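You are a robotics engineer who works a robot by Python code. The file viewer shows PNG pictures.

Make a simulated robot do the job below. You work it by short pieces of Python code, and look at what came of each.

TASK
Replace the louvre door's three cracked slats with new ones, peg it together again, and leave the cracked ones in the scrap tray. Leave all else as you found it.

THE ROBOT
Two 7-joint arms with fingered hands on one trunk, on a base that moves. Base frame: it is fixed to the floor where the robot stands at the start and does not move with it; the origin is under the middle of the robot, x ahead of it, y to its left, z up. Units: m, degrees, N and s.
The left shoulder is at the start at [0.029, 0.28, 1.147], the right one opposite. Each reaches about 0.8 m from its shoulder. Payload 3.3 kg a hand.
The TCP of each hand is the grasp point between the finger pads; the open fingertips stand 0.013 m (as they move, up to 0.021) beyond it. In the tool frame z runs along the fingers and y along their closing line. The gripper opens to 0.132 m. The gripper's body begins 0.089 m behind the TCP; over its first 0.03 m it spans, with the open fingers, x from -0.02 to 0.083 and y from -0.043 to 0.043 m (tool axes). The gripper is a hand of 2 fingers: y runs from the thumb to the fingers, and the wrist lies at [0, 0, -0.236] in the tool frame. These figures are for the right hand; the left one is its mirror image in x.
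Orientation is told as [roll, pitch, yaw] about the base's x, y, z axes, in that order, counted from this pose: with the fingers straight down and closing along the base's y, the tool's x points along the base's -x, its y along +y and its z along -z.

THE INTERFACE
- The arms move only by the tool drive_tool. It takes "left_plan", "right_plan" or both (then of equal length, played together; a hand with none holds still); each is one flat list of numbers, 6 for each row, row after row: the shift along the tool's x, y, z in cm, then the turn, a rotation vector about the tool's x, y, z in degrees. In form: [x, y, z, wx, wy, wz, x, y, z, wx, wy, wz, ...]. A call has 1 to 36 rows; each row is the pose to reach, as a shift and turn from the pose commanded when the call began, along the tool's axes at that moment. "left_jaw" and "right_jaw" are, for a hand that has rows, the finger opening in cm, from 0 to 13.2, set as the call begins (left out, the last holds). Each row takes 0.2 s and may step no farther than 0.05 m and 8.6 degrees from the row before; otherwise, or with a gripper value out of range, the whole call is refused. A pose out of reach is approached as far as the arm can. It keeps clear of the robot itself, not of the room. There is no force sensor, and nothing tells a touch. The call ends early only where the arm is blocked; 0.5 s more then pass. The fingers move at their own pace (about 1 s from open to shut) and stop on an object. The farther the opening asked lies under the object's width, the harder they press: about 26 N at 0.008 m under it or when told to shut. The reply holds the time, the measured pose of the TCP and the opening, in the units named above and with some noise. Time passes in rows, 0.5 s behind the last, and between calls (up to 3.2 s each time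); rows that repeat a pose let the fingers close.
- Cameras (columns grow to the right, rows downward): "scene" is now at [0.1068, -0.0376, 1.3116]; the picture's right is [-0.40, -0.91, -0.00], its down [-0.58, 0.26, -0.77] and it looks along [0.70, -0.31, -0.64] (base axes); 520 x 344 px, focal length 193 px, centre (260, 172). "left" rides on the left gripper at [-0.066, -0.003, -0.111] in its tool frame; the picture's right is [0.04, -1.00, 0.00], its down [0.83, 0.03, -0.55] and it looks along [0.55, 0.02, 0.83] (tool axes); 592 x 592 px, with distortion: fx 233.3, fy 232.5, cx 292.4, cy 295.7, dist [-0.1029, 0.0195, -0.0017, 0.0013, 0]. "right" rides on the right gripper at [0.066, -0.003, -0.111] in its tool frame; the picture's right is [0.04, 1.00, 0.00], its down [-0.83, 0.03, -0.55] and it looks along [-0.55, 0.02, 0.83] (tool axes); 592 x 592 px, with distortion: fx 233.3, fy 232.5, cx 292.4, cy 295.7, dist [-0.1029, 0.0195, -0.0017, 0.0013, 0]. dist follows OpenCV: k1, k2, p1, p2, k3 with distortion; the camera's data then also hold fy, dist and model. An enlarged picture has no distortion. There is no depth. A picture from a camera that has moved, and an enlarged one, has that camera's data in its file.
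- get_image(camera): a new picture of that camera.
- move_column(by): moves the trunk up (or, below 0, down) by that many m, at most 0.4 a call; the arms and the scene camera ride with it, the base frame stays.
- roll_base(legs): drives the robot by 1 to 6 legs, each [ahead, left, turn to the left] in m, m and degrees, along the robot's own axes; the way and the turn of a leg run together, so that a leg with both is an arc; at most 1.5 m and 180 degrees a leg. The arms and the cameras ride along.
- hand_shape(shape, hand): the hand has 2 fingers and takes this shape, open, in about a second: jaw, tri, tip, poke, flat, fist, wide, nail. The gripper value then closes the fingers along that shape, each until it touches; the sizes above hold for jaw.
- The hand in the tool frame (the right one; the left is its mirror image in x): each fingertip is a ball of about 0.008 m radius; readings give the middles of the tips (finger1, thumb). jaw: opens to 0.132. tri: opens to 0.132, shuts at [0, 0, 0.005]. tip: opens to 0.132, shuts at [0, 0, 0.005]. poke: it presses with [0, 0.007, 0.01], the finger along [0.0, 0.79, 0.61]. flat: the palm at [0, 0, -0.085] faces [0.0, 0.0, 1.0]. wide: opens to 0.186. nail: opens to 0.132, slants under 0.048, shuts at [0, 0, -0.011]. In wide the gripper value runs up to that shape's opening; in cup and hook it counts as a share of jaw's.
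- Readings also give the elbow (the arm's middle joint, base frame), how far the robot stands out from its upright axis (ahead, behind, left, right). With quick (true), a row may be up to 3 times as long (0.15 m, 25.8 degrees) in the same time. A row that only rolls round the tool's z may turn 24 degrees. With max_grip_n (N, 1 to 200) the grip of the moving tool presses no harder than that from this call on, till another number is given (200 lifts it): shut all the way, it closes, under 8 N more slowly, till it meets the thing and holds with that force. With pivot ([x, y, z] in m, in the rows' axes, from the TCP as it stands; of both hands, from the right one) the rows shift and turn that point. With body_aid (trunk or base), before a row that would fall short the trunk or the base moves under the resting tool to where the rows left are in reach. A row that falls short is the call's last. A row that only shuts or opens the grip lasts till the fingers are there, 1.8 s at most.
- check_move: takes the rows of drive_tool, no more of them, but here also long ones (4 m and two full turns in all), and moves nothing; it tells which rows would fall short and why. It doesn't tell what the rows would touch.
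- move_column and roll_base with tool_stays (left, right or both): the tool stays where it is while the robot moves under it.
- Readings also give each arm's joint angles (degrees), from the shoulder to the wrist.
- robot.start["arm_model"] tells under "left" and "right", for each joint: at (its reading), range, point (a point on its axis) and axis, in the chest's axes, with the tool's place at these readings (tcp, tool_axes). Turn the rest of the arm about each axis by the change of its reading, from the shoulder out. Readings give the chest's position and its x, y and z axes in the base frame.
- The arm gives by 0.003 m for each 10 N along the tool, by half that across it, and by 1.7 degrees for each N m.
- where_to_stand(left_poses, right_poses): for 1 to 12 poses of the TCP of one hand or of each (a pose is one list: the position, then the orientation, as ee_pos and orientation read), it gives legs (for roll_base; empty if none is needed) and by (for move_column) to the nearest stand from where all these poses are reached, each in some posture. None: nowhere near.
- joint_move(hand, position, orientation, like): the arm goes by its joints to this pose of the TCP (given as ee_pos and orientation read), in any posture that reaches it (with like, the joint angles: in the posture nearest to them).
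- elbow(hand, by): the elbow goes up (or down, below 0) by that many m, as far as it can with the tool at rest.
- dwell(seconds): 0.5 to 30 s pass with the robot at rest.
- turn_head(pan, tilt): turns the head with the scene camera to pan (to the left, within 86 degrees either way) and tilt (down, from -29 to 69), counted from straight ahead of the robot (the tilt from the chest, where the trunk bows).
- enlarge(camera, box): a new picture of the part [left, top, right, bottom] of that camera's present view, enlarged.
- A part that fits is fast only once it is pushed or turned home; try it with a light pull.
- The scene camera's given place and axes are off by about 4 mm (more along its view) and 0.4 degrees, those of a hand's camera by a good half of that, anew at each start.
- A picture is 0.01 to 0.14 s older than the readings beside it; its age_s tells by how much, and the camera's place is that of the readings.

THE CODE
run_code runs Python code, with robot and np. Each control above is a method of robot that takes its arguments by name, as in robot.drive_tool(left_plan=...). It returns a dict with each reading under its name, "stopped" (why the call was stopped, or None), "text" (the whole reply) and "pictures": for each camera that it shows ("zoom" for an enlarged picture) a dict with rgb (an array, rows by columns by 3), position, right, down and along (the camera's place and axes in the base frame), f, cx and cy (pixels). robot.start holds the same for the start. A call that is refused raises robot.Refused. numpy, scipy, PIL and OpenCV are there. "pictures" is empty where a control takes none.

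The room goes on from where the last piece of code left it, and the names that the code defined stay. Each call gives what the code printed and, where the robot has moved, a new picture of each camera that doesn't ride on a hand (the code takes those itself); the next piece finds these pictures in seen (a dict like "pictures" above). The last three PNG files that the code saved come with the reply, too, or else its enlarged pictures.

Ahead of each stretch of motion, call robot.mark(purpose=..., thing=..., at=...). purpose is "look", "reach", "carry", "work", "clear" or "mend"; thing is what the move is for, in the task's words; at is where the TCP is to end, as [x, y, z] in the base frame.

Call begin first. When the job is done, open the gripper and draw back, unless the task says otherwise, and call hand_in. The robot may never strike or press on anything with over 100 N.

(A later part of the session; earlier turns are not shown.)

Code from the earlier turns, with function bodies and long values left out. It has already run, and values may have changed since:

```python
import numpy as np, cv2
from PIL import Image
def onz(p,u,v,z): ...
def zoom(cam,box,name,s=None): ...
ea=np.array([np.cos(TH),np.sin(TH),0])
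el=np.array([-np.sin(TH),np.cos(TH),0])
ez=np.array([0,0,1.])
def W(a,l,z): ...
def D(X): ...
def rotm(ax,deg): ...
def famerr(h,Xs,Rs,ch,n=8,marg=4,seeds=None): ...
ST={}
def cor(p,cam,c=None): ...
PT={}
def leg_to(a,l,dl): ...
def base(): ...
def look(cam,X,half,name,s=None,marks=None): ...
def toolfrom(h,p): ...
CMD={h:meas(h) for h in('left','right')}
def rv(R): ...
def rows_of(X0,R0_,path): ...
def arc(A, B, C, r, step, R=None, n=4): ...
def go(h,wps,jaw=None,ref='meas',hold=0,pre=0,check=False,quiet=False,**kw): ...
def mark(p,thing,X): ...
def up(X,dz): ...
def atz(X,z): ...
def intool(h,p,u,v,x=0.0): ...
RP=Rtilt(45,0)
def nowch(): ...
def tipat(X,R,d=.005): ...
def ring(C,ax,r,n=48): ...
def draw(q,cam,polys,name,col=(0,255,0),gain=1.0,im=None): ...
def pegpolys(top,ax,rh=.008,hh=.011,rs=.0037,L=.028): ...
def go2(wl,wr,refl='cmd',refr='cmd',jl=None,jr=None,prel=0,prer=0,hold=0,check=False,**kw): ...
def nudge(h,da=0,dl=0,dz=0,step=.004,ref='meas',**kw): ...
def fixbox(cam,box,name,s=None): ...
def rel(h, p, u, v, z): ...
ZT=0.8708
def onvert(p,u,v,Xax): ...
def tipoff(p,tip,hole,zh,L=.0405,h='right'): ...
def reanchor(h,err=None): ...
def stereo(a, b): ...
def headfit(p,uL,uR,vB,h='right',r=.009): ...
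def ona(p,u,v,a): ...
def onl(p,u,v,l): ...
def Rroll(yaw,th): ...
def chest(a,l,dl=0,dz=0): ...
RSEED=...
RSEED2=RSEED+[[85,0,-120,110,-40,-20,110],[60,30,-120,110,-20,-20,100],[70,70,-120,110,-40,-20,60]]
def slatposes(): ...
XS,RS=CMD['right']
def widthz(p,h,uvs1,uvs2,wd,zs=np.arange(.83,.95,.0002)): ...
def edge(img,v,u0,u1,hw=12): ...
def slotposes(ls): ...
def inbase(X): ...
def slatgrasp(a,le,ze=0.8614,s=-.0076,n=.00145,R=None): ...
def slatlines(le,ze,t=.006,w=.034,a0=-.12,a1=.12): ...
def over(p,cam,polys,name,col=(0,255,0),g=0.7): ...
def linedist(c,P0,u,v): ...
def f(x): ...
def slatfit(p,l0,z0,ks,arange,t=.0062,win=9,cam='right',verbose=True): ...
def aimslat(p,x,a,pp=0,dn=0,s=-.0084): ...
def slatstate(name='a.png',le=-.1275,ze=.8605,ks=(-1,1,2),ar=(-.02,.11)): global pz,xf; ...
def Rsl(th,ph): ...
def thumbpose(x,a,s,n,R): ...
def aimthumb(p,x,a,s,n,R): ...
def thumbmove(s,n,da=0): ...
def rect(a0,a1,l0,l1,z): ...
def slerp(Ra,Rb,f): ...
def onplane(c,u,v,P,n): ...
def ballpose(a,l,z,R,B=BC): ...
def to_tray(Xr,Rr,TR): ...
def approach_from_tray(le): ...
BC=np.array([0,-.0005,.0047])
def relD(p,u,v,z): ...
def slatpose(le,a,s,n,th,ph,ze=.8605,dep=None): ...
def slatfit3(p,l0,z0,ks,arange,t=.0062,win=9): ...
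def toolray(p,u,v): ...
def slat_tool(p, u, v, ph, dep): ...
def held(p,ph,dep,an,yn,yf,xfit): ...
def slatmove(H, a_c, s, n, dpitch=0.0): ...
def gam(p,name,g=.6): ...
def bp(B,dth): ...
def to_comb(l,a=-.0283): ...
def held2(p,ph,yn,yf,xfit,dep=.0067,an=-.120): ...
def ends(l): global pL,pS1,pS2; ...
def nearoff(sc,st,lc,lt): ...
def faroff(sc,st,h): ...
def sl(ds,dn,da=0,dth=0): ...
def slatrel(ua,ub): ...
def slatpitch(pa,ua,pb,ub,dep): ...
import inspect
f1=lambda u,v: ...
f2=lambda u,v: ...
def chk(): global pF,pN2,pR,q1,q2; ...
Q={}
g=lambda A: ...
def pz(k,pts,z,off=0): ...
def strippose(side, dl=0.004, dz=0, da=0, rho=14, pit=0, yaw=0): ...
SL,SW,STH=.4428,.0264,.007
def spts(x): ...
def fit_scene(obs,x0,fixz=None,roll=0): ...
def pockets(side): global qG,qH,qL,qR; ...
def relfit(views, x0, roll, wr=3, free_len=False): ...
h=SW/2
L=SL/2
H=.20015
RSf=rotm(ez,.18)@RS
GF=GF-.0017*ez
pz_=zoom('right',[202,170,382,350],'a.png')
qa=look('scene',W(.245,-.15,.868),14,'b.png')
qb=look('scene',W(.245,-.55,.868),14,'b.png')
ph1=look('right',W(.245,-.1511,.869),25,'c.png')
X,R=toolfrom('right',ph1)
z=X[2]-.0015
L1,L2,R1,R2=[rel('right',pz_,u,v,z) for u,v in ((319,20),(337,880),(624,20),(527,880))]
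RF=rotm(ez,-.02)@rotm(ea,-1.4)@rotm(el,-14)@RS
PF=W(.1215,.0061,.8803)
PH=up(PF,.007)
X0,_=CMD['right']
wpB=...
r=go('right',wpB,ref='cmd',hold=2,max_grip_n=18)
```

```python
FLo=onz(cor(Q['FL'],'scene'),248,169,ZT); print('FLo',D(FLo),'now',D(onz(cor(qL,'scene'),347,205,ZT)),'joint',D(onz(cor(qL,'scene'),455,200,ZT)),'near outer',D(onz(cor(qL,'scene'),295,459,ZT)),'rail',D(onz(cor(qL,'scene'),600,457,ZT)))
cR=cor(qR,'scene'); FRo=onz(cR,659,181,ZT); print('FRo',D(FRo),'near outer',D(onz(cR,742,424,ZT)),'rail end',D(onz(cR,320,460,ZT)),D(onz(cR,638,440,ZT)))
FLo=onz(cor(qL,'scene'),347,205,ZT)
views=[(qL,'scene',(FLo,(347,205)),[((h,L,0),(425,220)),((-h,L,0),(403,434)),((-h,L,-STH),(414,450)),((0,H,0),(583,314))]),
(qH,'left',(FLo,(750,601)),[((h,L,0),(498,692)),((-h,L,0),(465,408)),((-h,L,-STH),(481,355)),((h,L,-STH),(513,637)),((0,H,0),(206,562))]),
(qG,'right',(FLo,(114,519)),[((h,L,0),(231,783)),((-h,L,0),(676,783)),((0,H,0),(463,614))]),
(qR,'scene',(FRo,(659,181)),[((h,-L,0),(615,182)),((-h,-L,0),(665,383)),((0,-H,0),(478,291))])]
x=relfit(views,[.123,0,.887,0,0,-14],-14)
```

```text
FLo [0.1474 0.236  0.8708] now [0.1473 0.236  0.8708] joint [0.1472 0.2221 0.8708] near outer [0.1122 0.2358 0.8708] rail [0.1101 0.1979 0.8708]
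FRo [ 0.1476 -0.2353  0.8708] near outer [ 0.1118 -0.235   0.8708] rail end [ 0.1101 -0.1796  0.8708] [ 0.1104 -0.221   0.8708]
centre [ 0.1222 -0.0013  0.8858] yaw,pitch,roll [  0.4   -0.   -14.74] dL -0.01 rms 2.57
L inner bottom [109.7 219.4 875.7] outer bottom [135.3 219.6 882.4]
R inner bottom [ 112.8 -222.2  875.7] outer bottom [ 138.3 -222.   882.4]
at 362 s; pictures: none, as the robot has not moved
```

```python
X0,R0=CMD['right']; B0=X0+R0@BC
R1=rotm(ez,-.4)@R0; B1=B0+.0003*ea+.0016*el
r=go('right',[(B1-.0015*ez-R1@BC,R1,.002),(B1-.0067*ez-R1@BC,R1,.0022)],ref='cmd',hold=1,max_grip_n=18)
pockets(1)
```

```text
right at [0.1241 0.0073 0.8805] err mm [ 2.3 -0.4 -0.1] deg [-0.2  -0.39 -0.21] grip 0.0225 q [  72   13 -101   75  -70  -27   -8] t 363.0
at 363 s; pictures: scene, a.png, b.png, c.png
```

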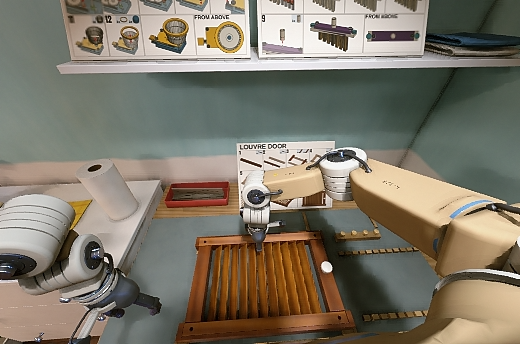

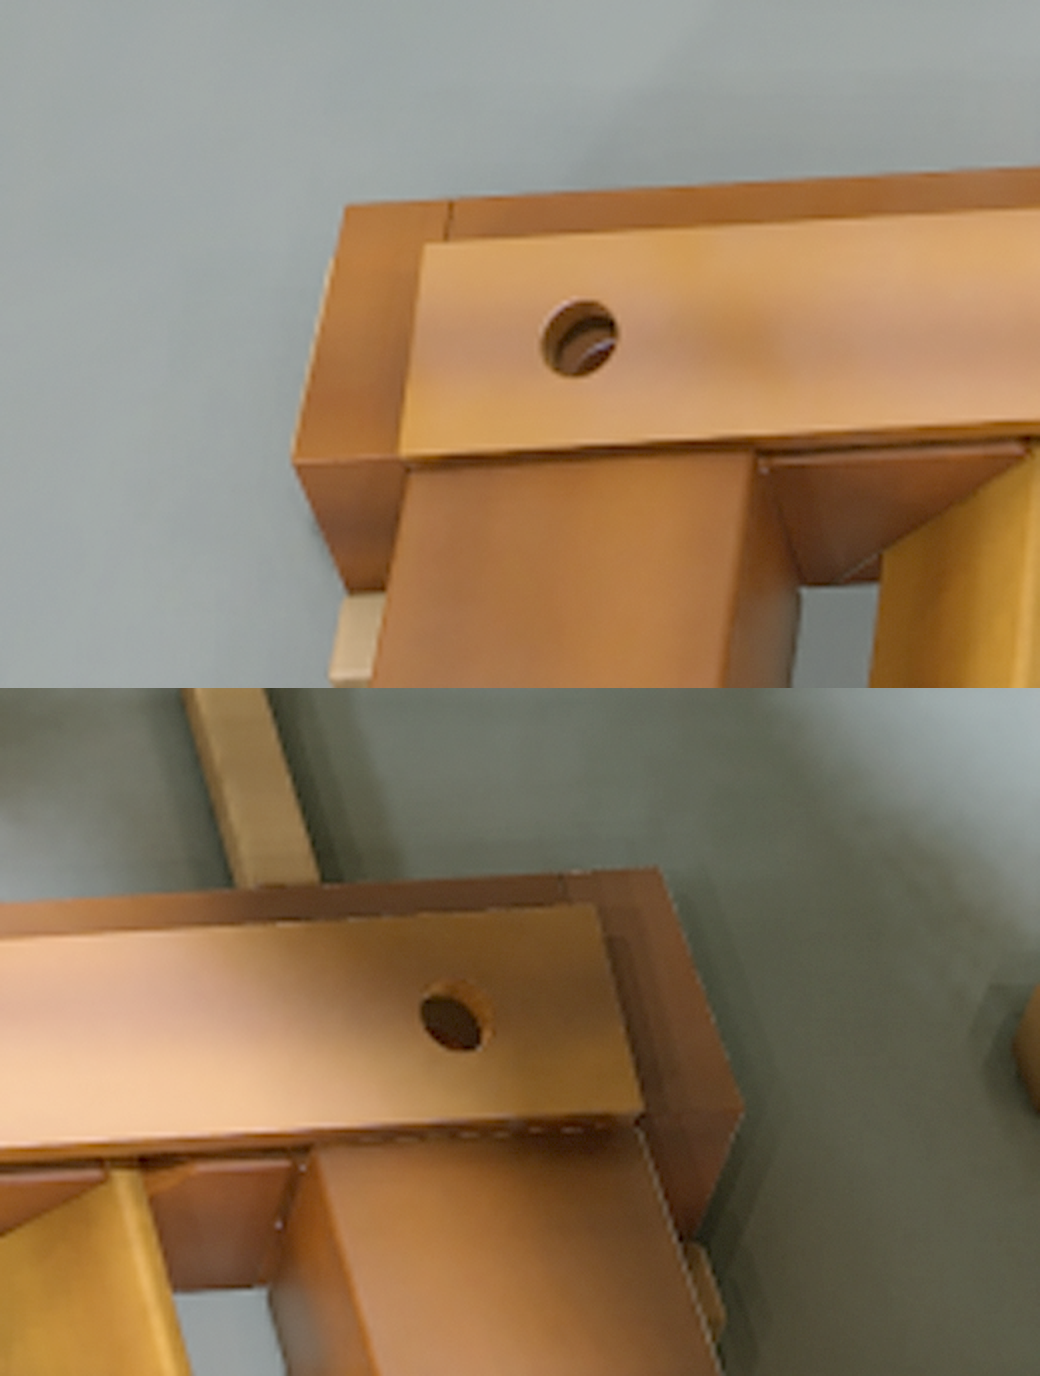

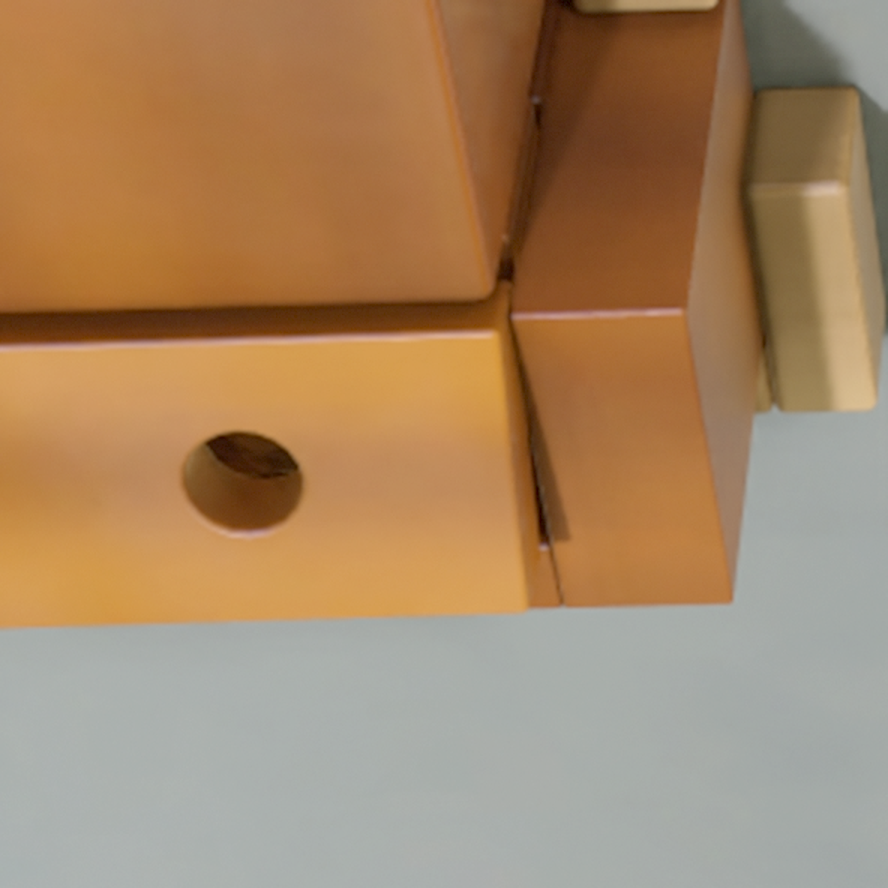

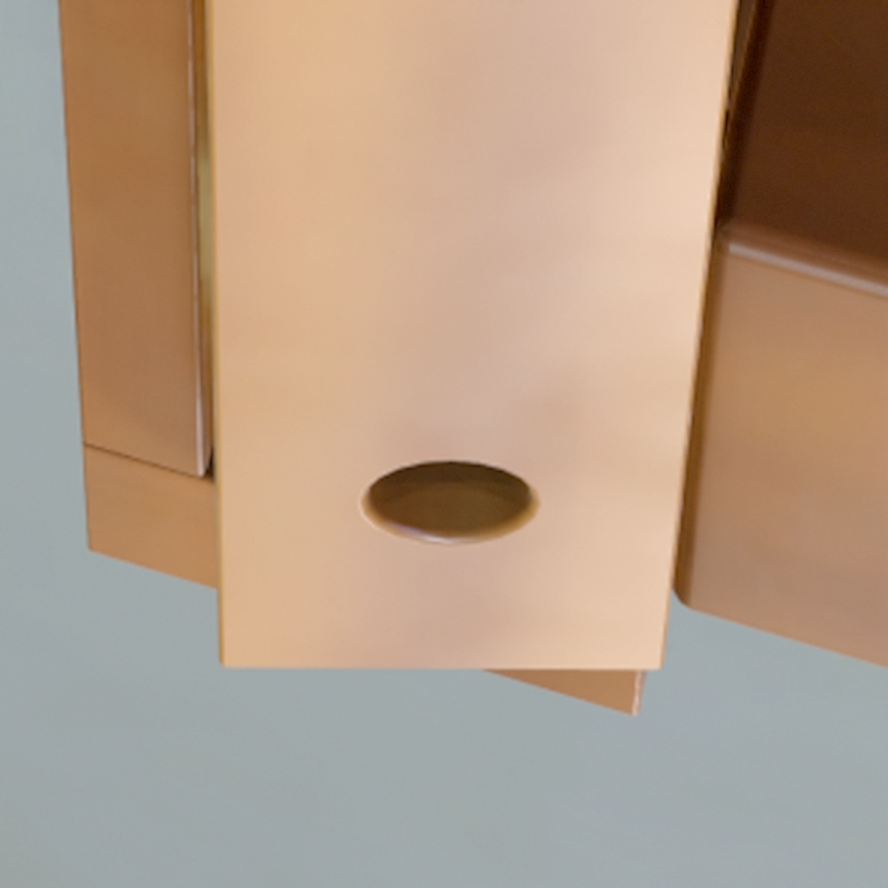

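```python
views=[(qL,'scene',(FLo,(345,205)),[((h,L,0),(424,245)),((-h,L,0),(399,457)),((0,H,0),(580,338))]),
(qH,'left',(FLo,(732,602)),[((h,L,0),(527,610)),((-h,L,0),(496,332)),((-h,L,-STH),(511,281)),((0,H,0),(242,485))]),
(qG,'right',(FLo,(90,548)),[((h,L,0),(222,666)),((-h,L,0),(661,668)),((0,H,0),(450,502))]),
(qR,'scene',(FRo,(657,180)),[((h,-L,0),(594,216)),((-h,-L,0),(644,423)),((0,-H,0),(456,327))])]
x=relfit(views,[.123,0,.88,0,0,-14],-14.5)
qq=look('right',W(.125,-.05,.872),60,'a.png'); gam(qq,'a.png')
pm=zoom('right',[202,170,382,350],'b.png'); gam(pm,'b.png')
```

```text
centre [0.122  0.001  0.8792] yaw,pitch,roll [ -0.18  -0.55 -14.56] dL -0.03 rms 2.14
L inner bottom [111.7 221.7 867. ] outer bottom [137.2 221.6 873.6]
R inner bottom [ 110.3 -219.9  871.2] outer bottom [ 135.8 -219.9  877.9]
at 363 s; pictures: a.png, b.png
```

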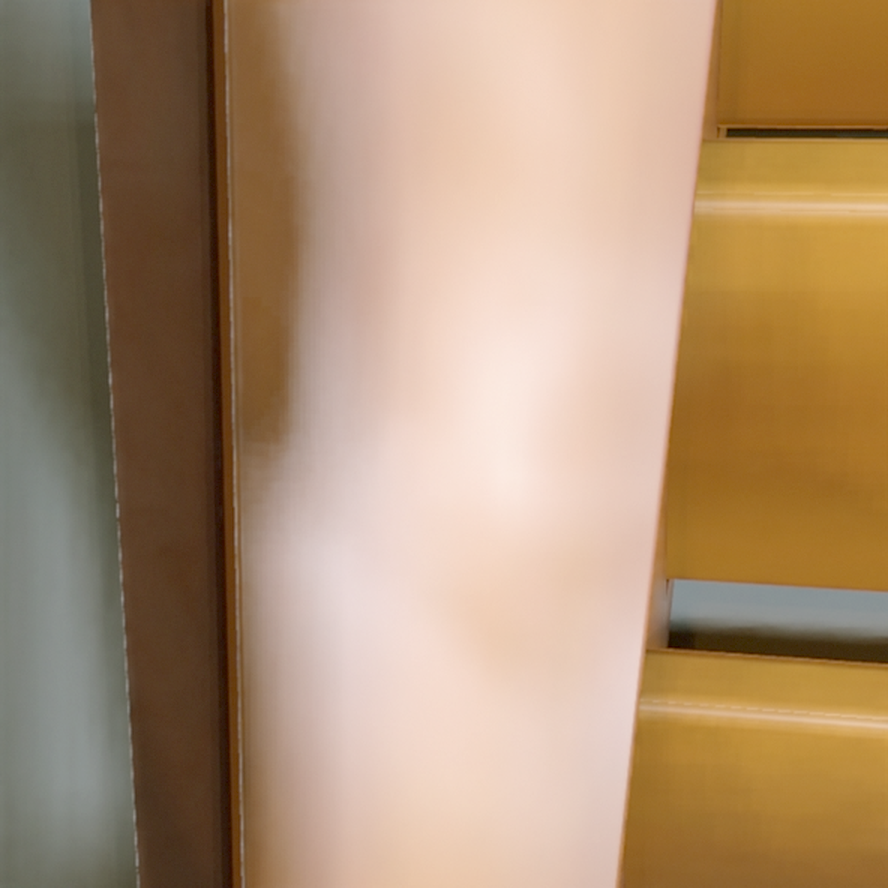

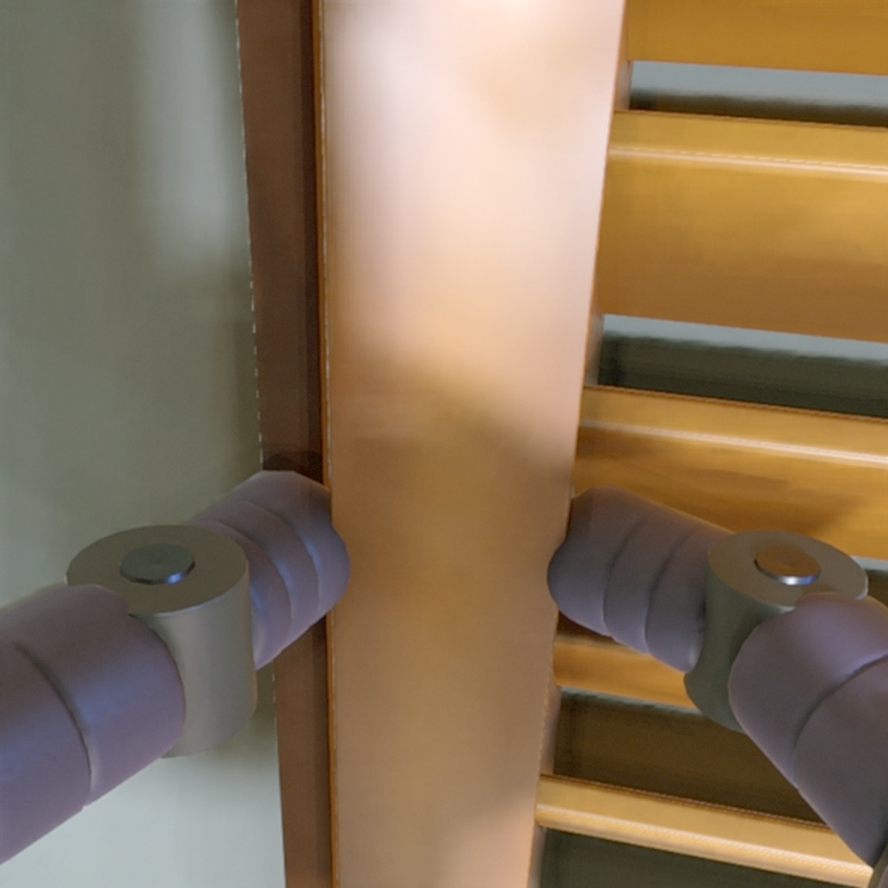

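```python
X0,R0=CMD['right']; B0=X0+R0@BC
R1=rotm(ea,.1)@rotm(ez,.22)@R0; B1=B0+.0007*ea-.0004*el
r=go('right',[(B1+.0008*ez-R1@BC,R1,.002),(B1+.0002*ez-R1@BC,R1,.001)],ref='cmd',hold=1,max_grip_n=18)
pockets(1)
```

```text
right at [0.1227 0.0066 0.8792] err mm [ 0.2 -0.7 -1.6] deg [-0.26 -0.07  0.15] grip 0.0225 q [  72   14 -102   75  -70  -27   -9] t 363.7
at 364 s; pictures: scene, a.png, b.png, c.png
```

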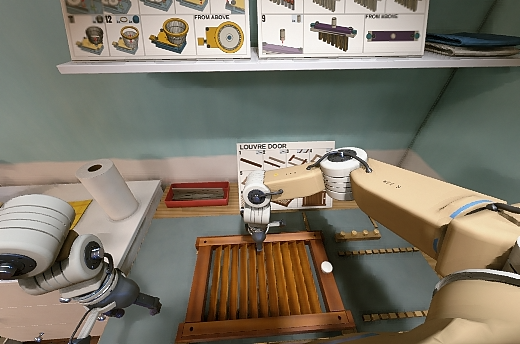

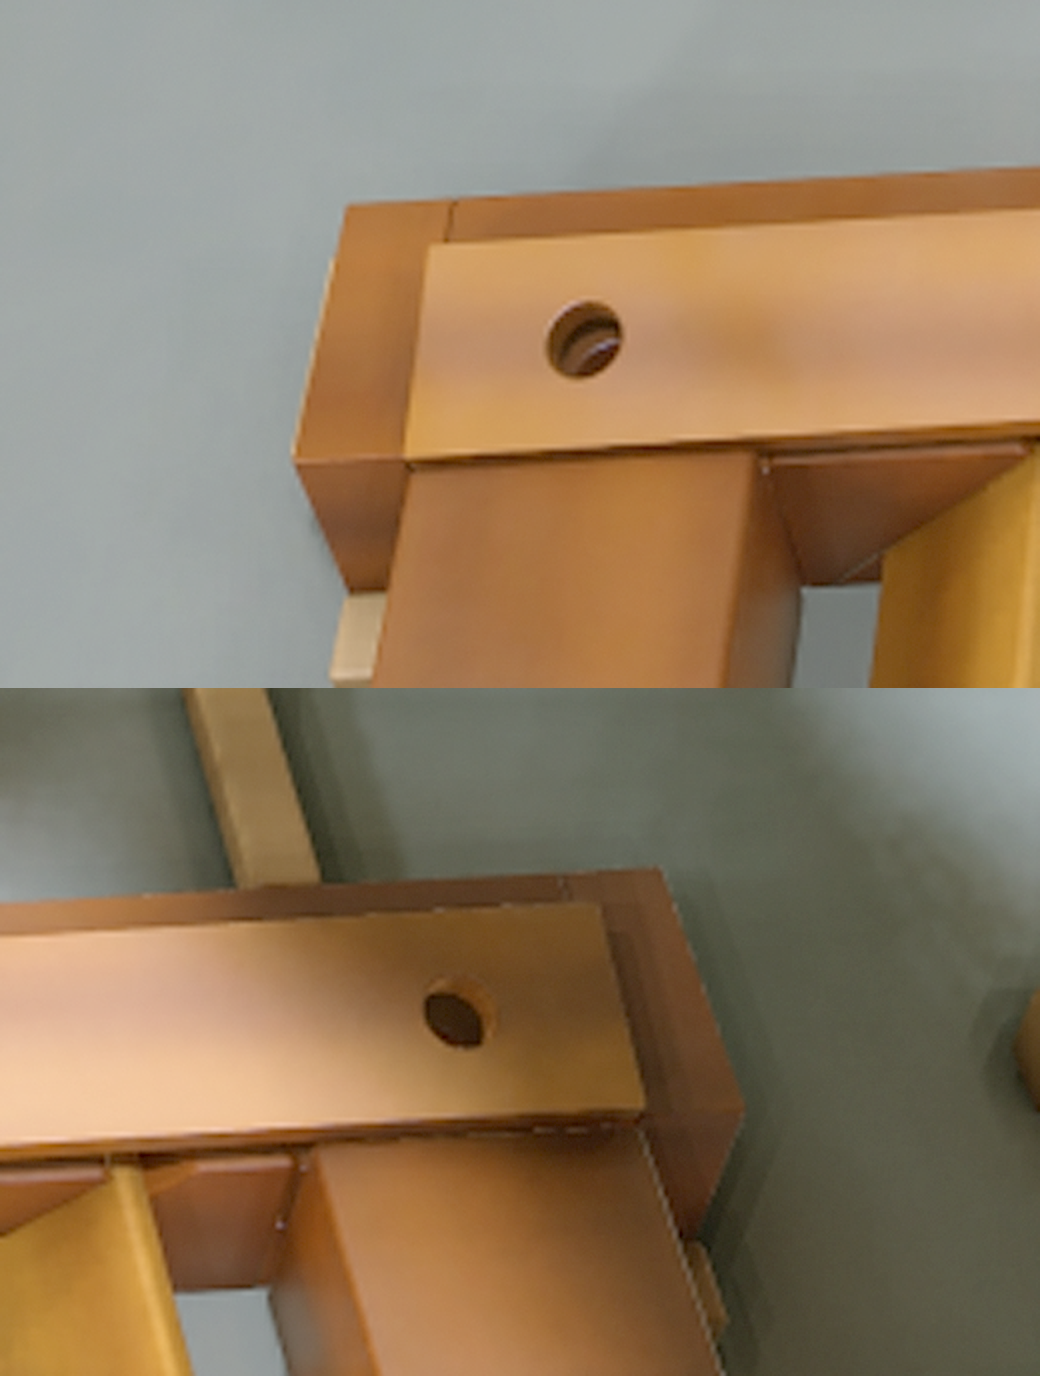

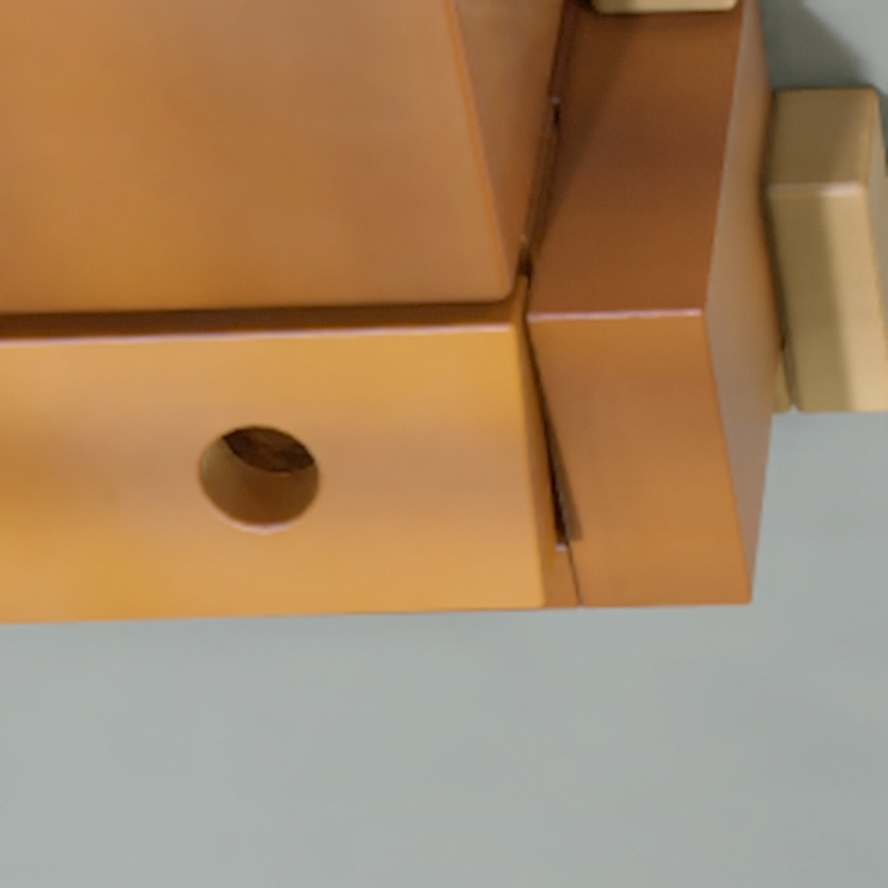

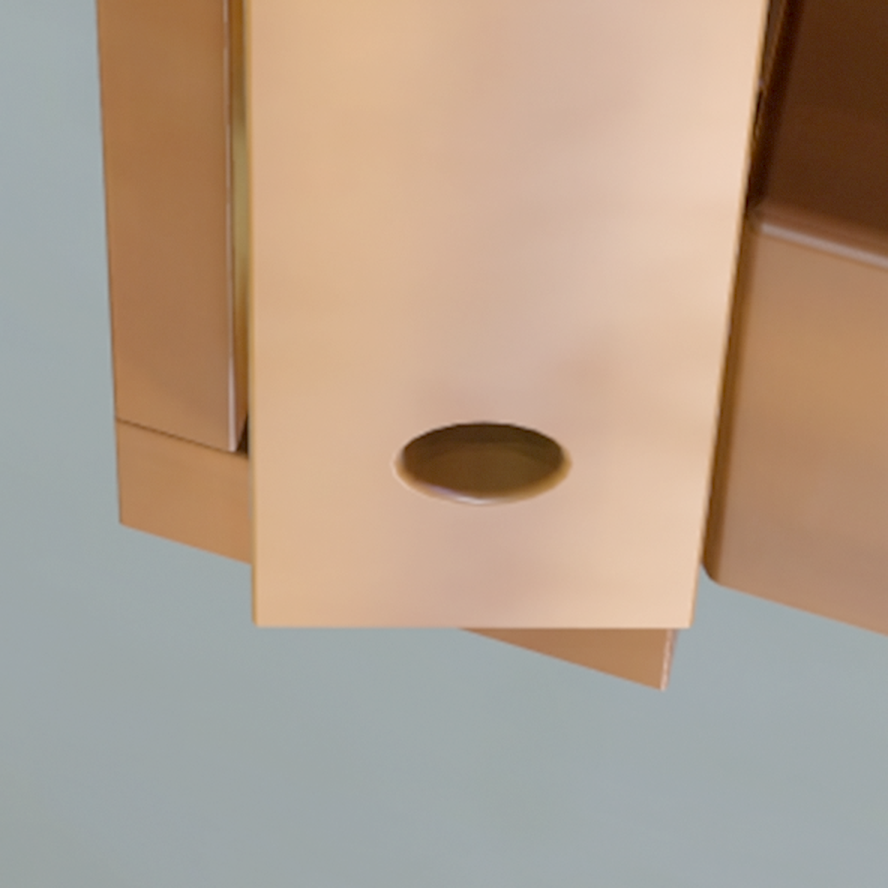

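```python
X0,R0=CMD['right']; B0=X0+R0@BC
R1=rotm(ez,.08)@R0; R2=rotm(ea,.35)@R1; B1=B0+.0009*ea-.0002*el
r=go('right',[(B1+.0004*ez-R1@BC,R1,.002),(B1-R2@BC,R2,.001)],ref='cmd',hold=1,max_grip_n=18)
pockets(1)
```

```text
right at [0.1237 0.0077 0.8784] err mm [ 0.3  0.6 -2.4] deg [-0.14 -0.21  0.01] grip 0.0225 q [  72   14 -101   75  -69  -27   -9] t 364.4
at 364 s; pictures: scene, a.png, b.png, c.png
```

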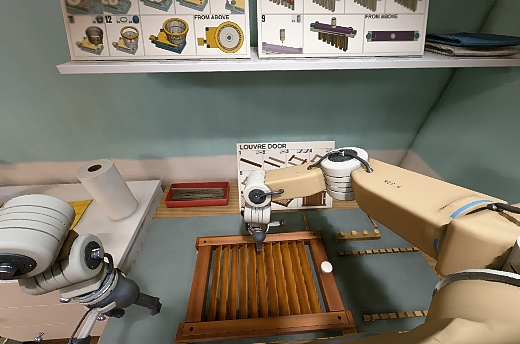

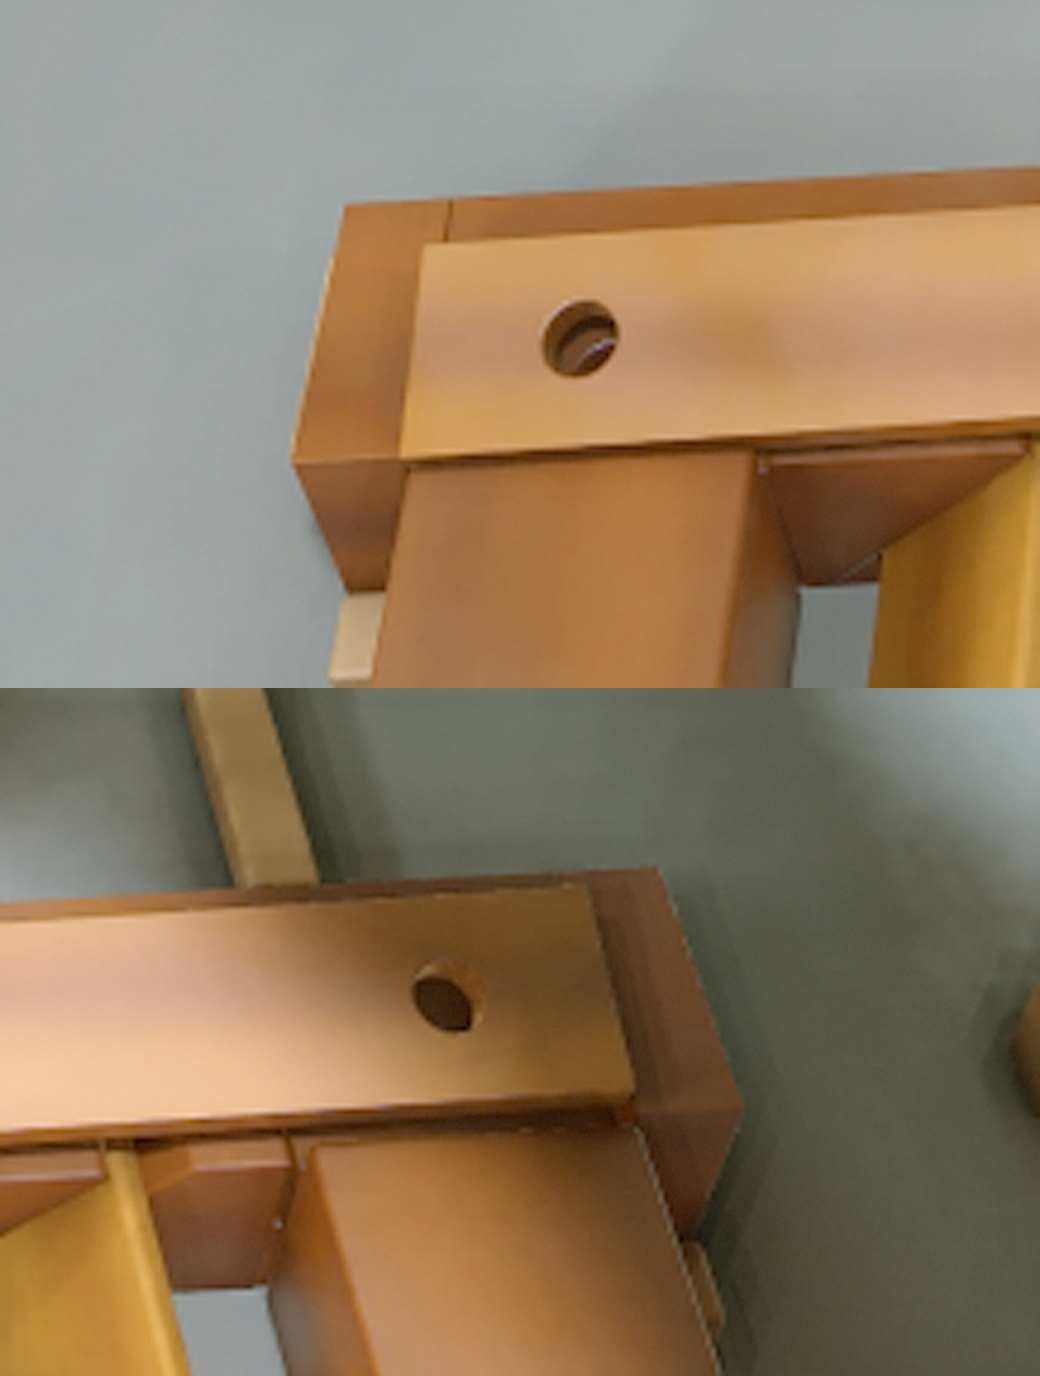

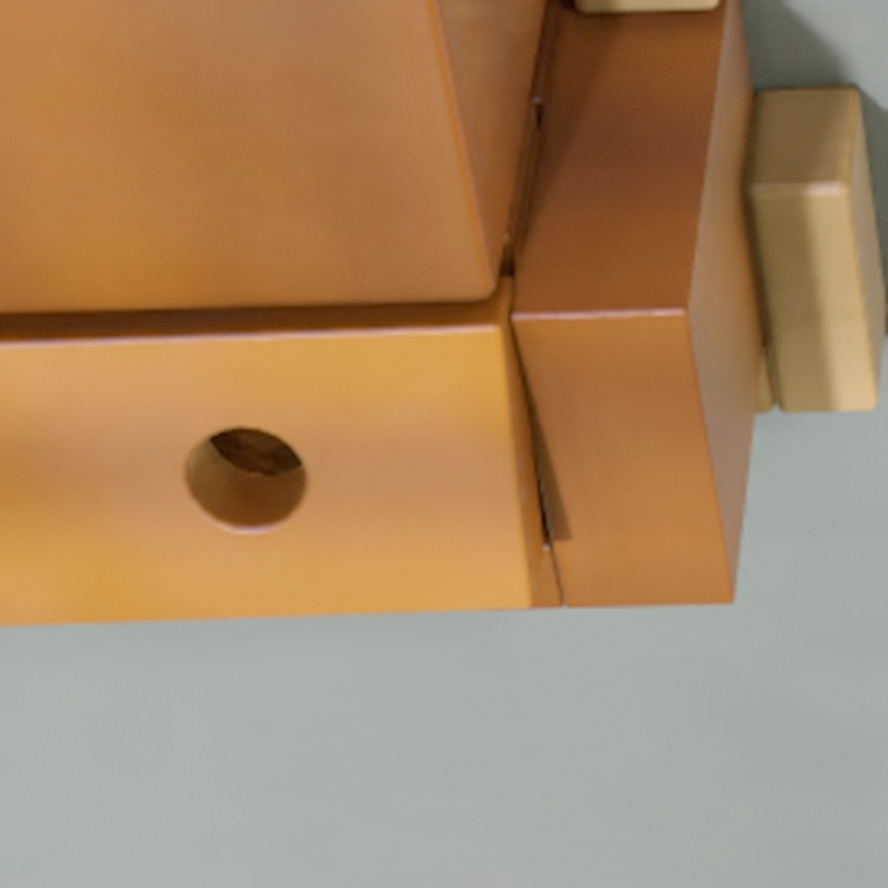

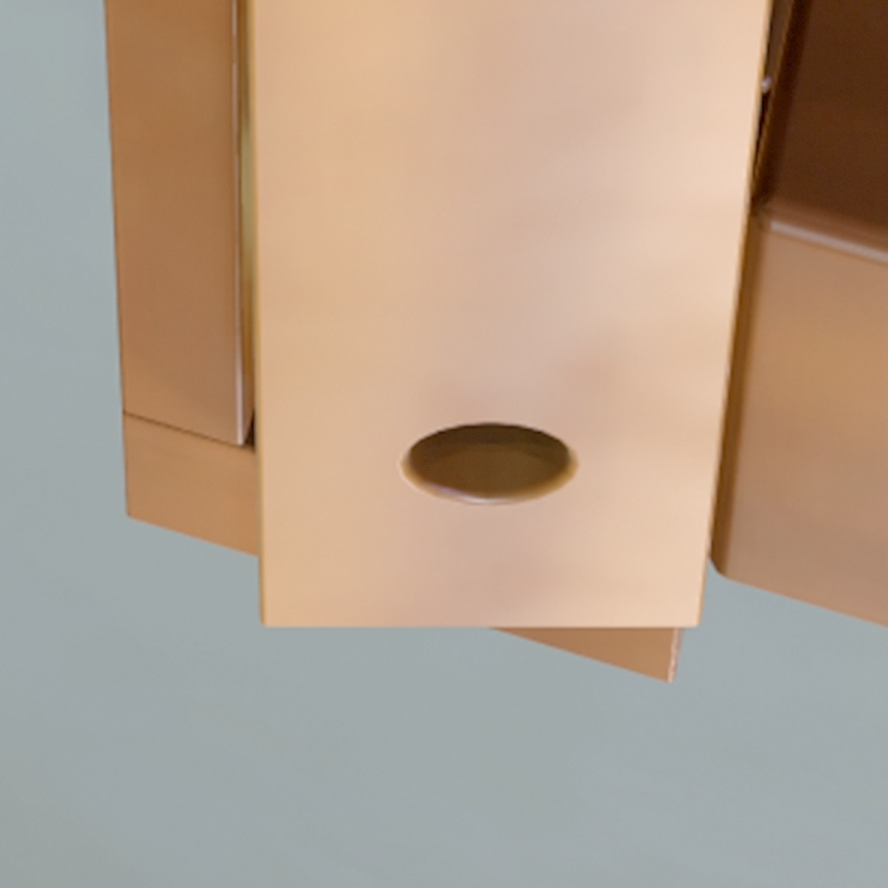

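```python
views=[(qL,'scene',(FLo,(345,205)),[((h,L,0),(424,245)),((-h,L,0),(399,458)),((0,H,0),(580,338))]),
(qH,'left',(FLo,(733,602)),[((h,L,0),(529,607)),((-h,L,0),(498,326)),((-h,L,-STH),(512,276)),((0,H,0),(246,480))]),
(qG,'right',(FLo,(128,515)),[((h,L,0),(263,625)),((-h,L,0),(699,626)),((0,H,0),(489,463))]),
(qR,'scene',(FRo,(657,179)),[((h,-L,0),(586,197)),((-h,-L,0),(635,404)),((0,-H,0),(449,308))])]
x=relfit(views,[.123,0,.88,0,0,-14],-14.5)
```

```text
centre [0.1235 0.001  0.8786] yaw,pitch,roll [  0.21  -0.54 -14.67] dL -0.03 rms 2.02
L inner bottom [111.7 221.6 866.4] outer bottom [137.3 221.8 873.1]
R inner bottom [ 113.3 -219.9  870.5] outer bottom [ 138.9 -219.8  877.2]
at 364 s; pictures: none, as the robot has not moved
```

```python
X0,R0=CMD['right']; B0=X0+R0@BC
R1=rotm(ea,.3)@rotm(ez,-.12)@R0; B1=B0-.0005*ea-.0007*el; X1=B1-R1@BC
r=go('right',[(X1,R1,.001)],ref='cmd',hold=1,max_grip_n=18,quiet=True)
mark('clear','cover strip',X1+.001*ez)
r=go('right',[(X1+.001*ez,R1,.002)],ref='cmd',jaw=3.1,pre=2,max_grip_n=200)
pockets(1)
```

```text
right at [0.1244 0.0071 0.8796] err mm [ 1.5  0.8 -2.2] deg [ 0.03 -0.14  0.23] grip 0.0309 q [  73   14 -103   77  -68  -26   -8] t 366.7
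at 367 s; pictures: scene, a.png, b.png, c.png
```

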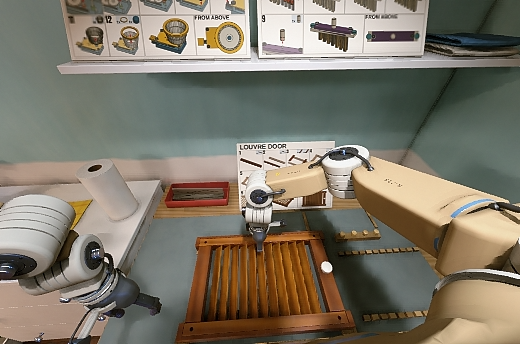

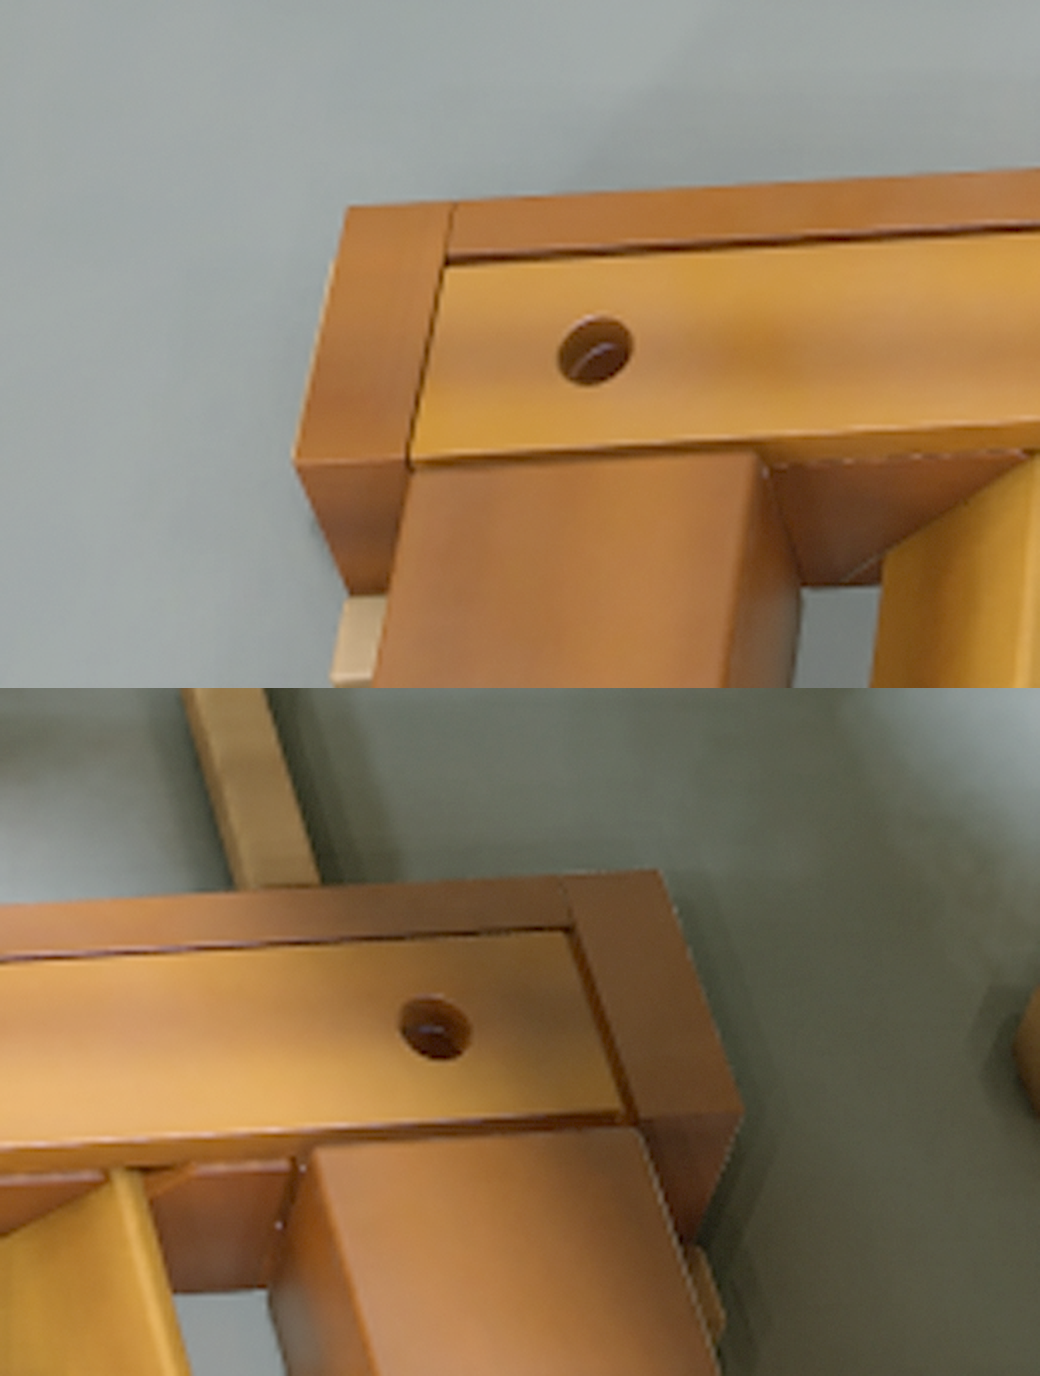

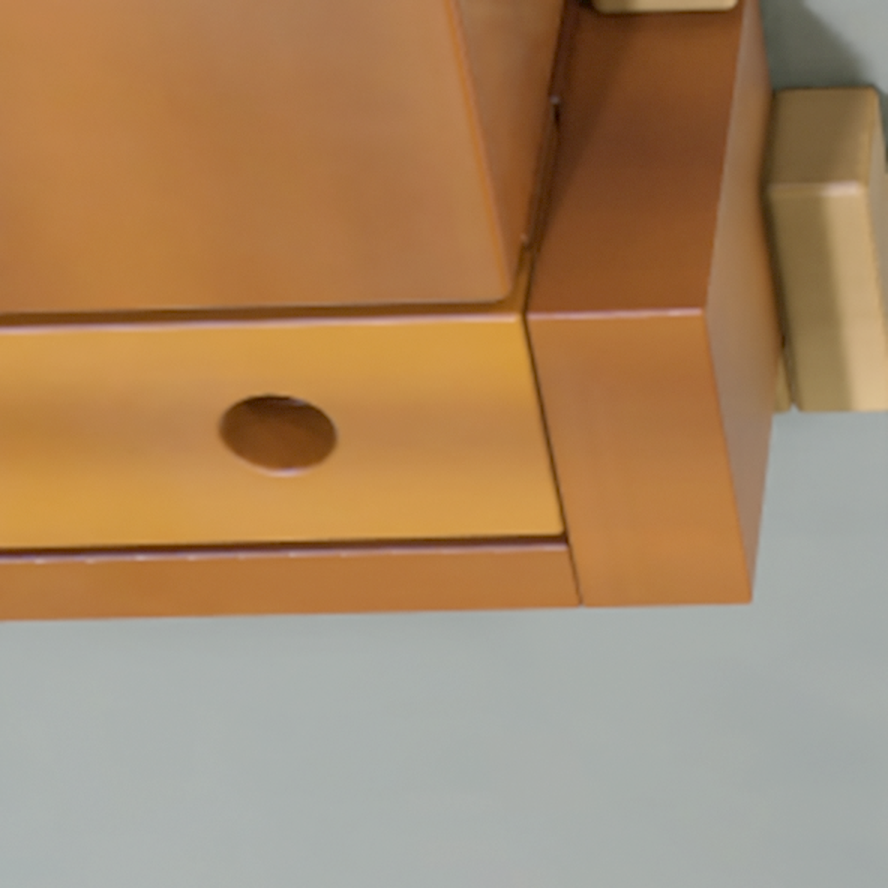

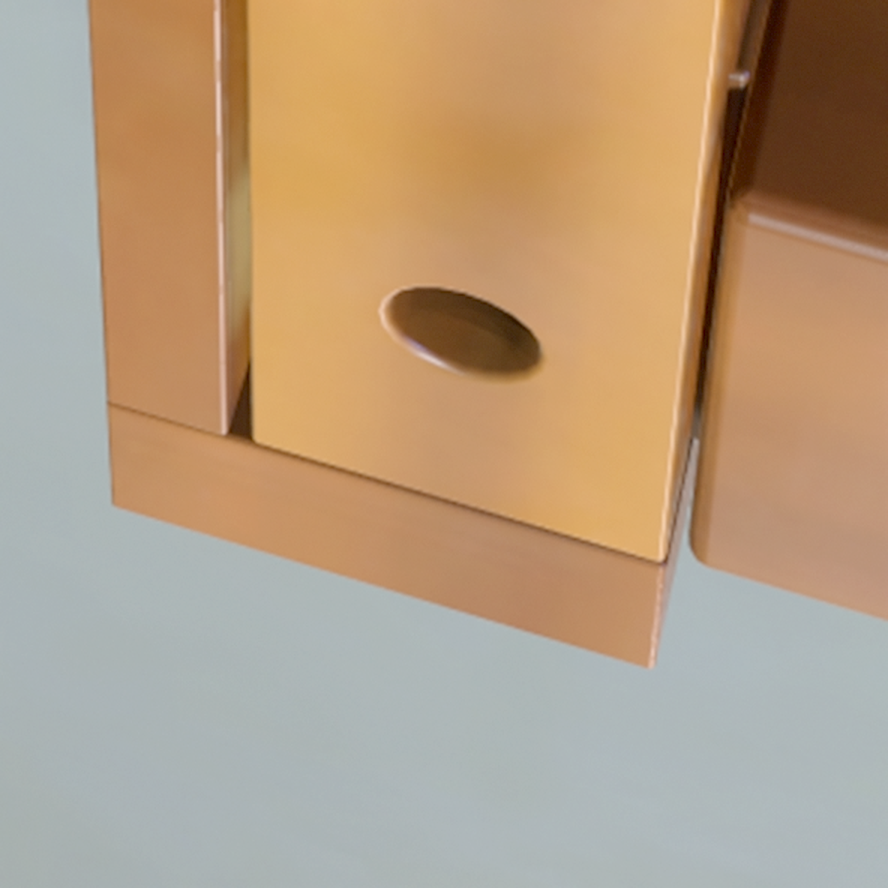

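```python
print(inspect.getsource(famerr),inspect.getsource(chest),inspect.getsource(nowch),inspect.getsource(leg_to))
print({k:D(v).round(4) for k,v in PT.items()}); print(RP.round(3), RSEED, RSEED2, base())
print(ST['right_joint angles'],ST['left_joint angles'])
qb=look('scene',W(.129,-.375,.866),24,'a.png'); gam(qb,'a.png')
```

```text
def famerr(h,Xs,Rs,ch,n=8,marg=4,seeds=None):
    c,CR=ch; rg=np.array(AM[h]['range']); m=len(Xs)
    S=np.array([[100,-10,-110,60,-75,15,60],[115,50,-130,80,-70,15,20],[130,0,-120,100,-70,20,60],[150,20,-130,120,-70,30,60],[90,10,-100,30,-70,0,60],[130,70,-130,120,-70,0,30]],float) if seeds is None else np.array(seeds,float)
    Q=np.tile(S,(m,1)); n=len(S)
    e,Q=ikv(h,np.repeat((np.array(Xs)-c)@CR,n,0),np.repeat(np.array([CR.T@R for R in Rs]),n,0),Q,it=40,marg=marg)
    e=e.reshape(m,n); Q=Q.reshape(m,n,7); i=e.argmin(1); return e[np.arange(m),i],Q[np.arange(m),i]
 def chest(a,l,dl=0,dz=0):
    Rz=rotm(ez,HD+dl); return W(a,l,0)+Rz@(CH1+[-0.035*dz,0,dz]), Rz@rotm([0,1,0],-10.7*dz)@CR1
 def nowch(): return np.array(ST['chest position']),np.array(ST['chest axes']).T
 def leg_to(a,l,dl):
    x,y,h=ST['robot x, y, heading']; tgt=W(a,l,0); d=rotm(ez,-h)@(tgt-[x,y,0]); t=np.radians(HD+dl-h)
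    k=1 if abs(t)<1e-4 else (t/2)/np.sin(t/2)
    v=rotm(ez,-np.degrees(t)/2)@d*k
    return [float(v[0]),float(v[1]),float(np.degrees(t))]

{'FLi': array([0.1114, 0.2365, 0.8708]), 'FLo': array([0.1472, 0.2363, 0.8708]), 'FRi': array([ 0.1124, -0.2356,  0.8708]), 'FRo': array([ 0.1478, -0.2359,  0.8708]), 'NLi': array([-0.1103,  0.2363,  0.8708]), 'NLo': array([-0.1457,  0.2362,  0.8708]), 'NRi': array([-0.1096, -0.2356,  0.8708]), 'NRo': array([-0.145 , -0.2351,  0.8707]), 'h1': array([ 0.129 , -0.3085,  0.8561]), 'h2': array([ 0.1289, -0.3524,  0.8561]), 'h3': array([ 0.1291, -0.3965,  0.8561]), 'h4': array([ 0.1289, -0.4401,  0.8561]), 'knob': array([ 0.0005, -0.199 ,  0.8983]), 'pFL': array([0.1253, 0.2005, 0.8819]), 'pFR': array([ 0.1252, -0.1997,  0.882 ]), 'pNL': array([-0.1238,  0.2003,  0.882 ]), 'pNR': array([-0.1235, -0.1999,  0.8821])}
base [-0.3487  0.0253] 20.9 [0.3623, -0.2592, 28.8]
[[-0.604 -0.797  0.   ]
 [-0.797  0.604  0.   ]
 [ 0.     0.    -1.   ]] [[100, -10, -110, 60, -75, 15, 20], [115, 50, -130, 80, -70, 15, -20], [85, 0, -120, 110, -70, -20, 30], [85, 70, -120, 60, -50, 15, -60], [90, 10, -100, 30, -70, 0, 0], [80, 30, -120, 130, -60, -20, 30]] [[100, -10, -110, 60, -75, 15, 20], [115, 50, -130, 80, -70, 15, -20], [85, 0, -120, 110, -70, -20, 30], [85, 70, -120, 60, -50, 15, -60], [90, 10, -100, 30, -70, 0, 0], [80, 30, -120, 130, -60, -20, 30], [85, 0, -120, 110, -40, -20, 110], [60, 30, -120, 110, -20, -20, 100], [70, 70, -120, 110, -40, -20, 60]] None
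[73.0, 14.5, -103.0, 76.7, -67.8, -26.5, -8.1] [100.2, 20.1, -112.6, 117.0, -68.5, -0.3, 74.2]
at 367 s; pictures: a.png
```

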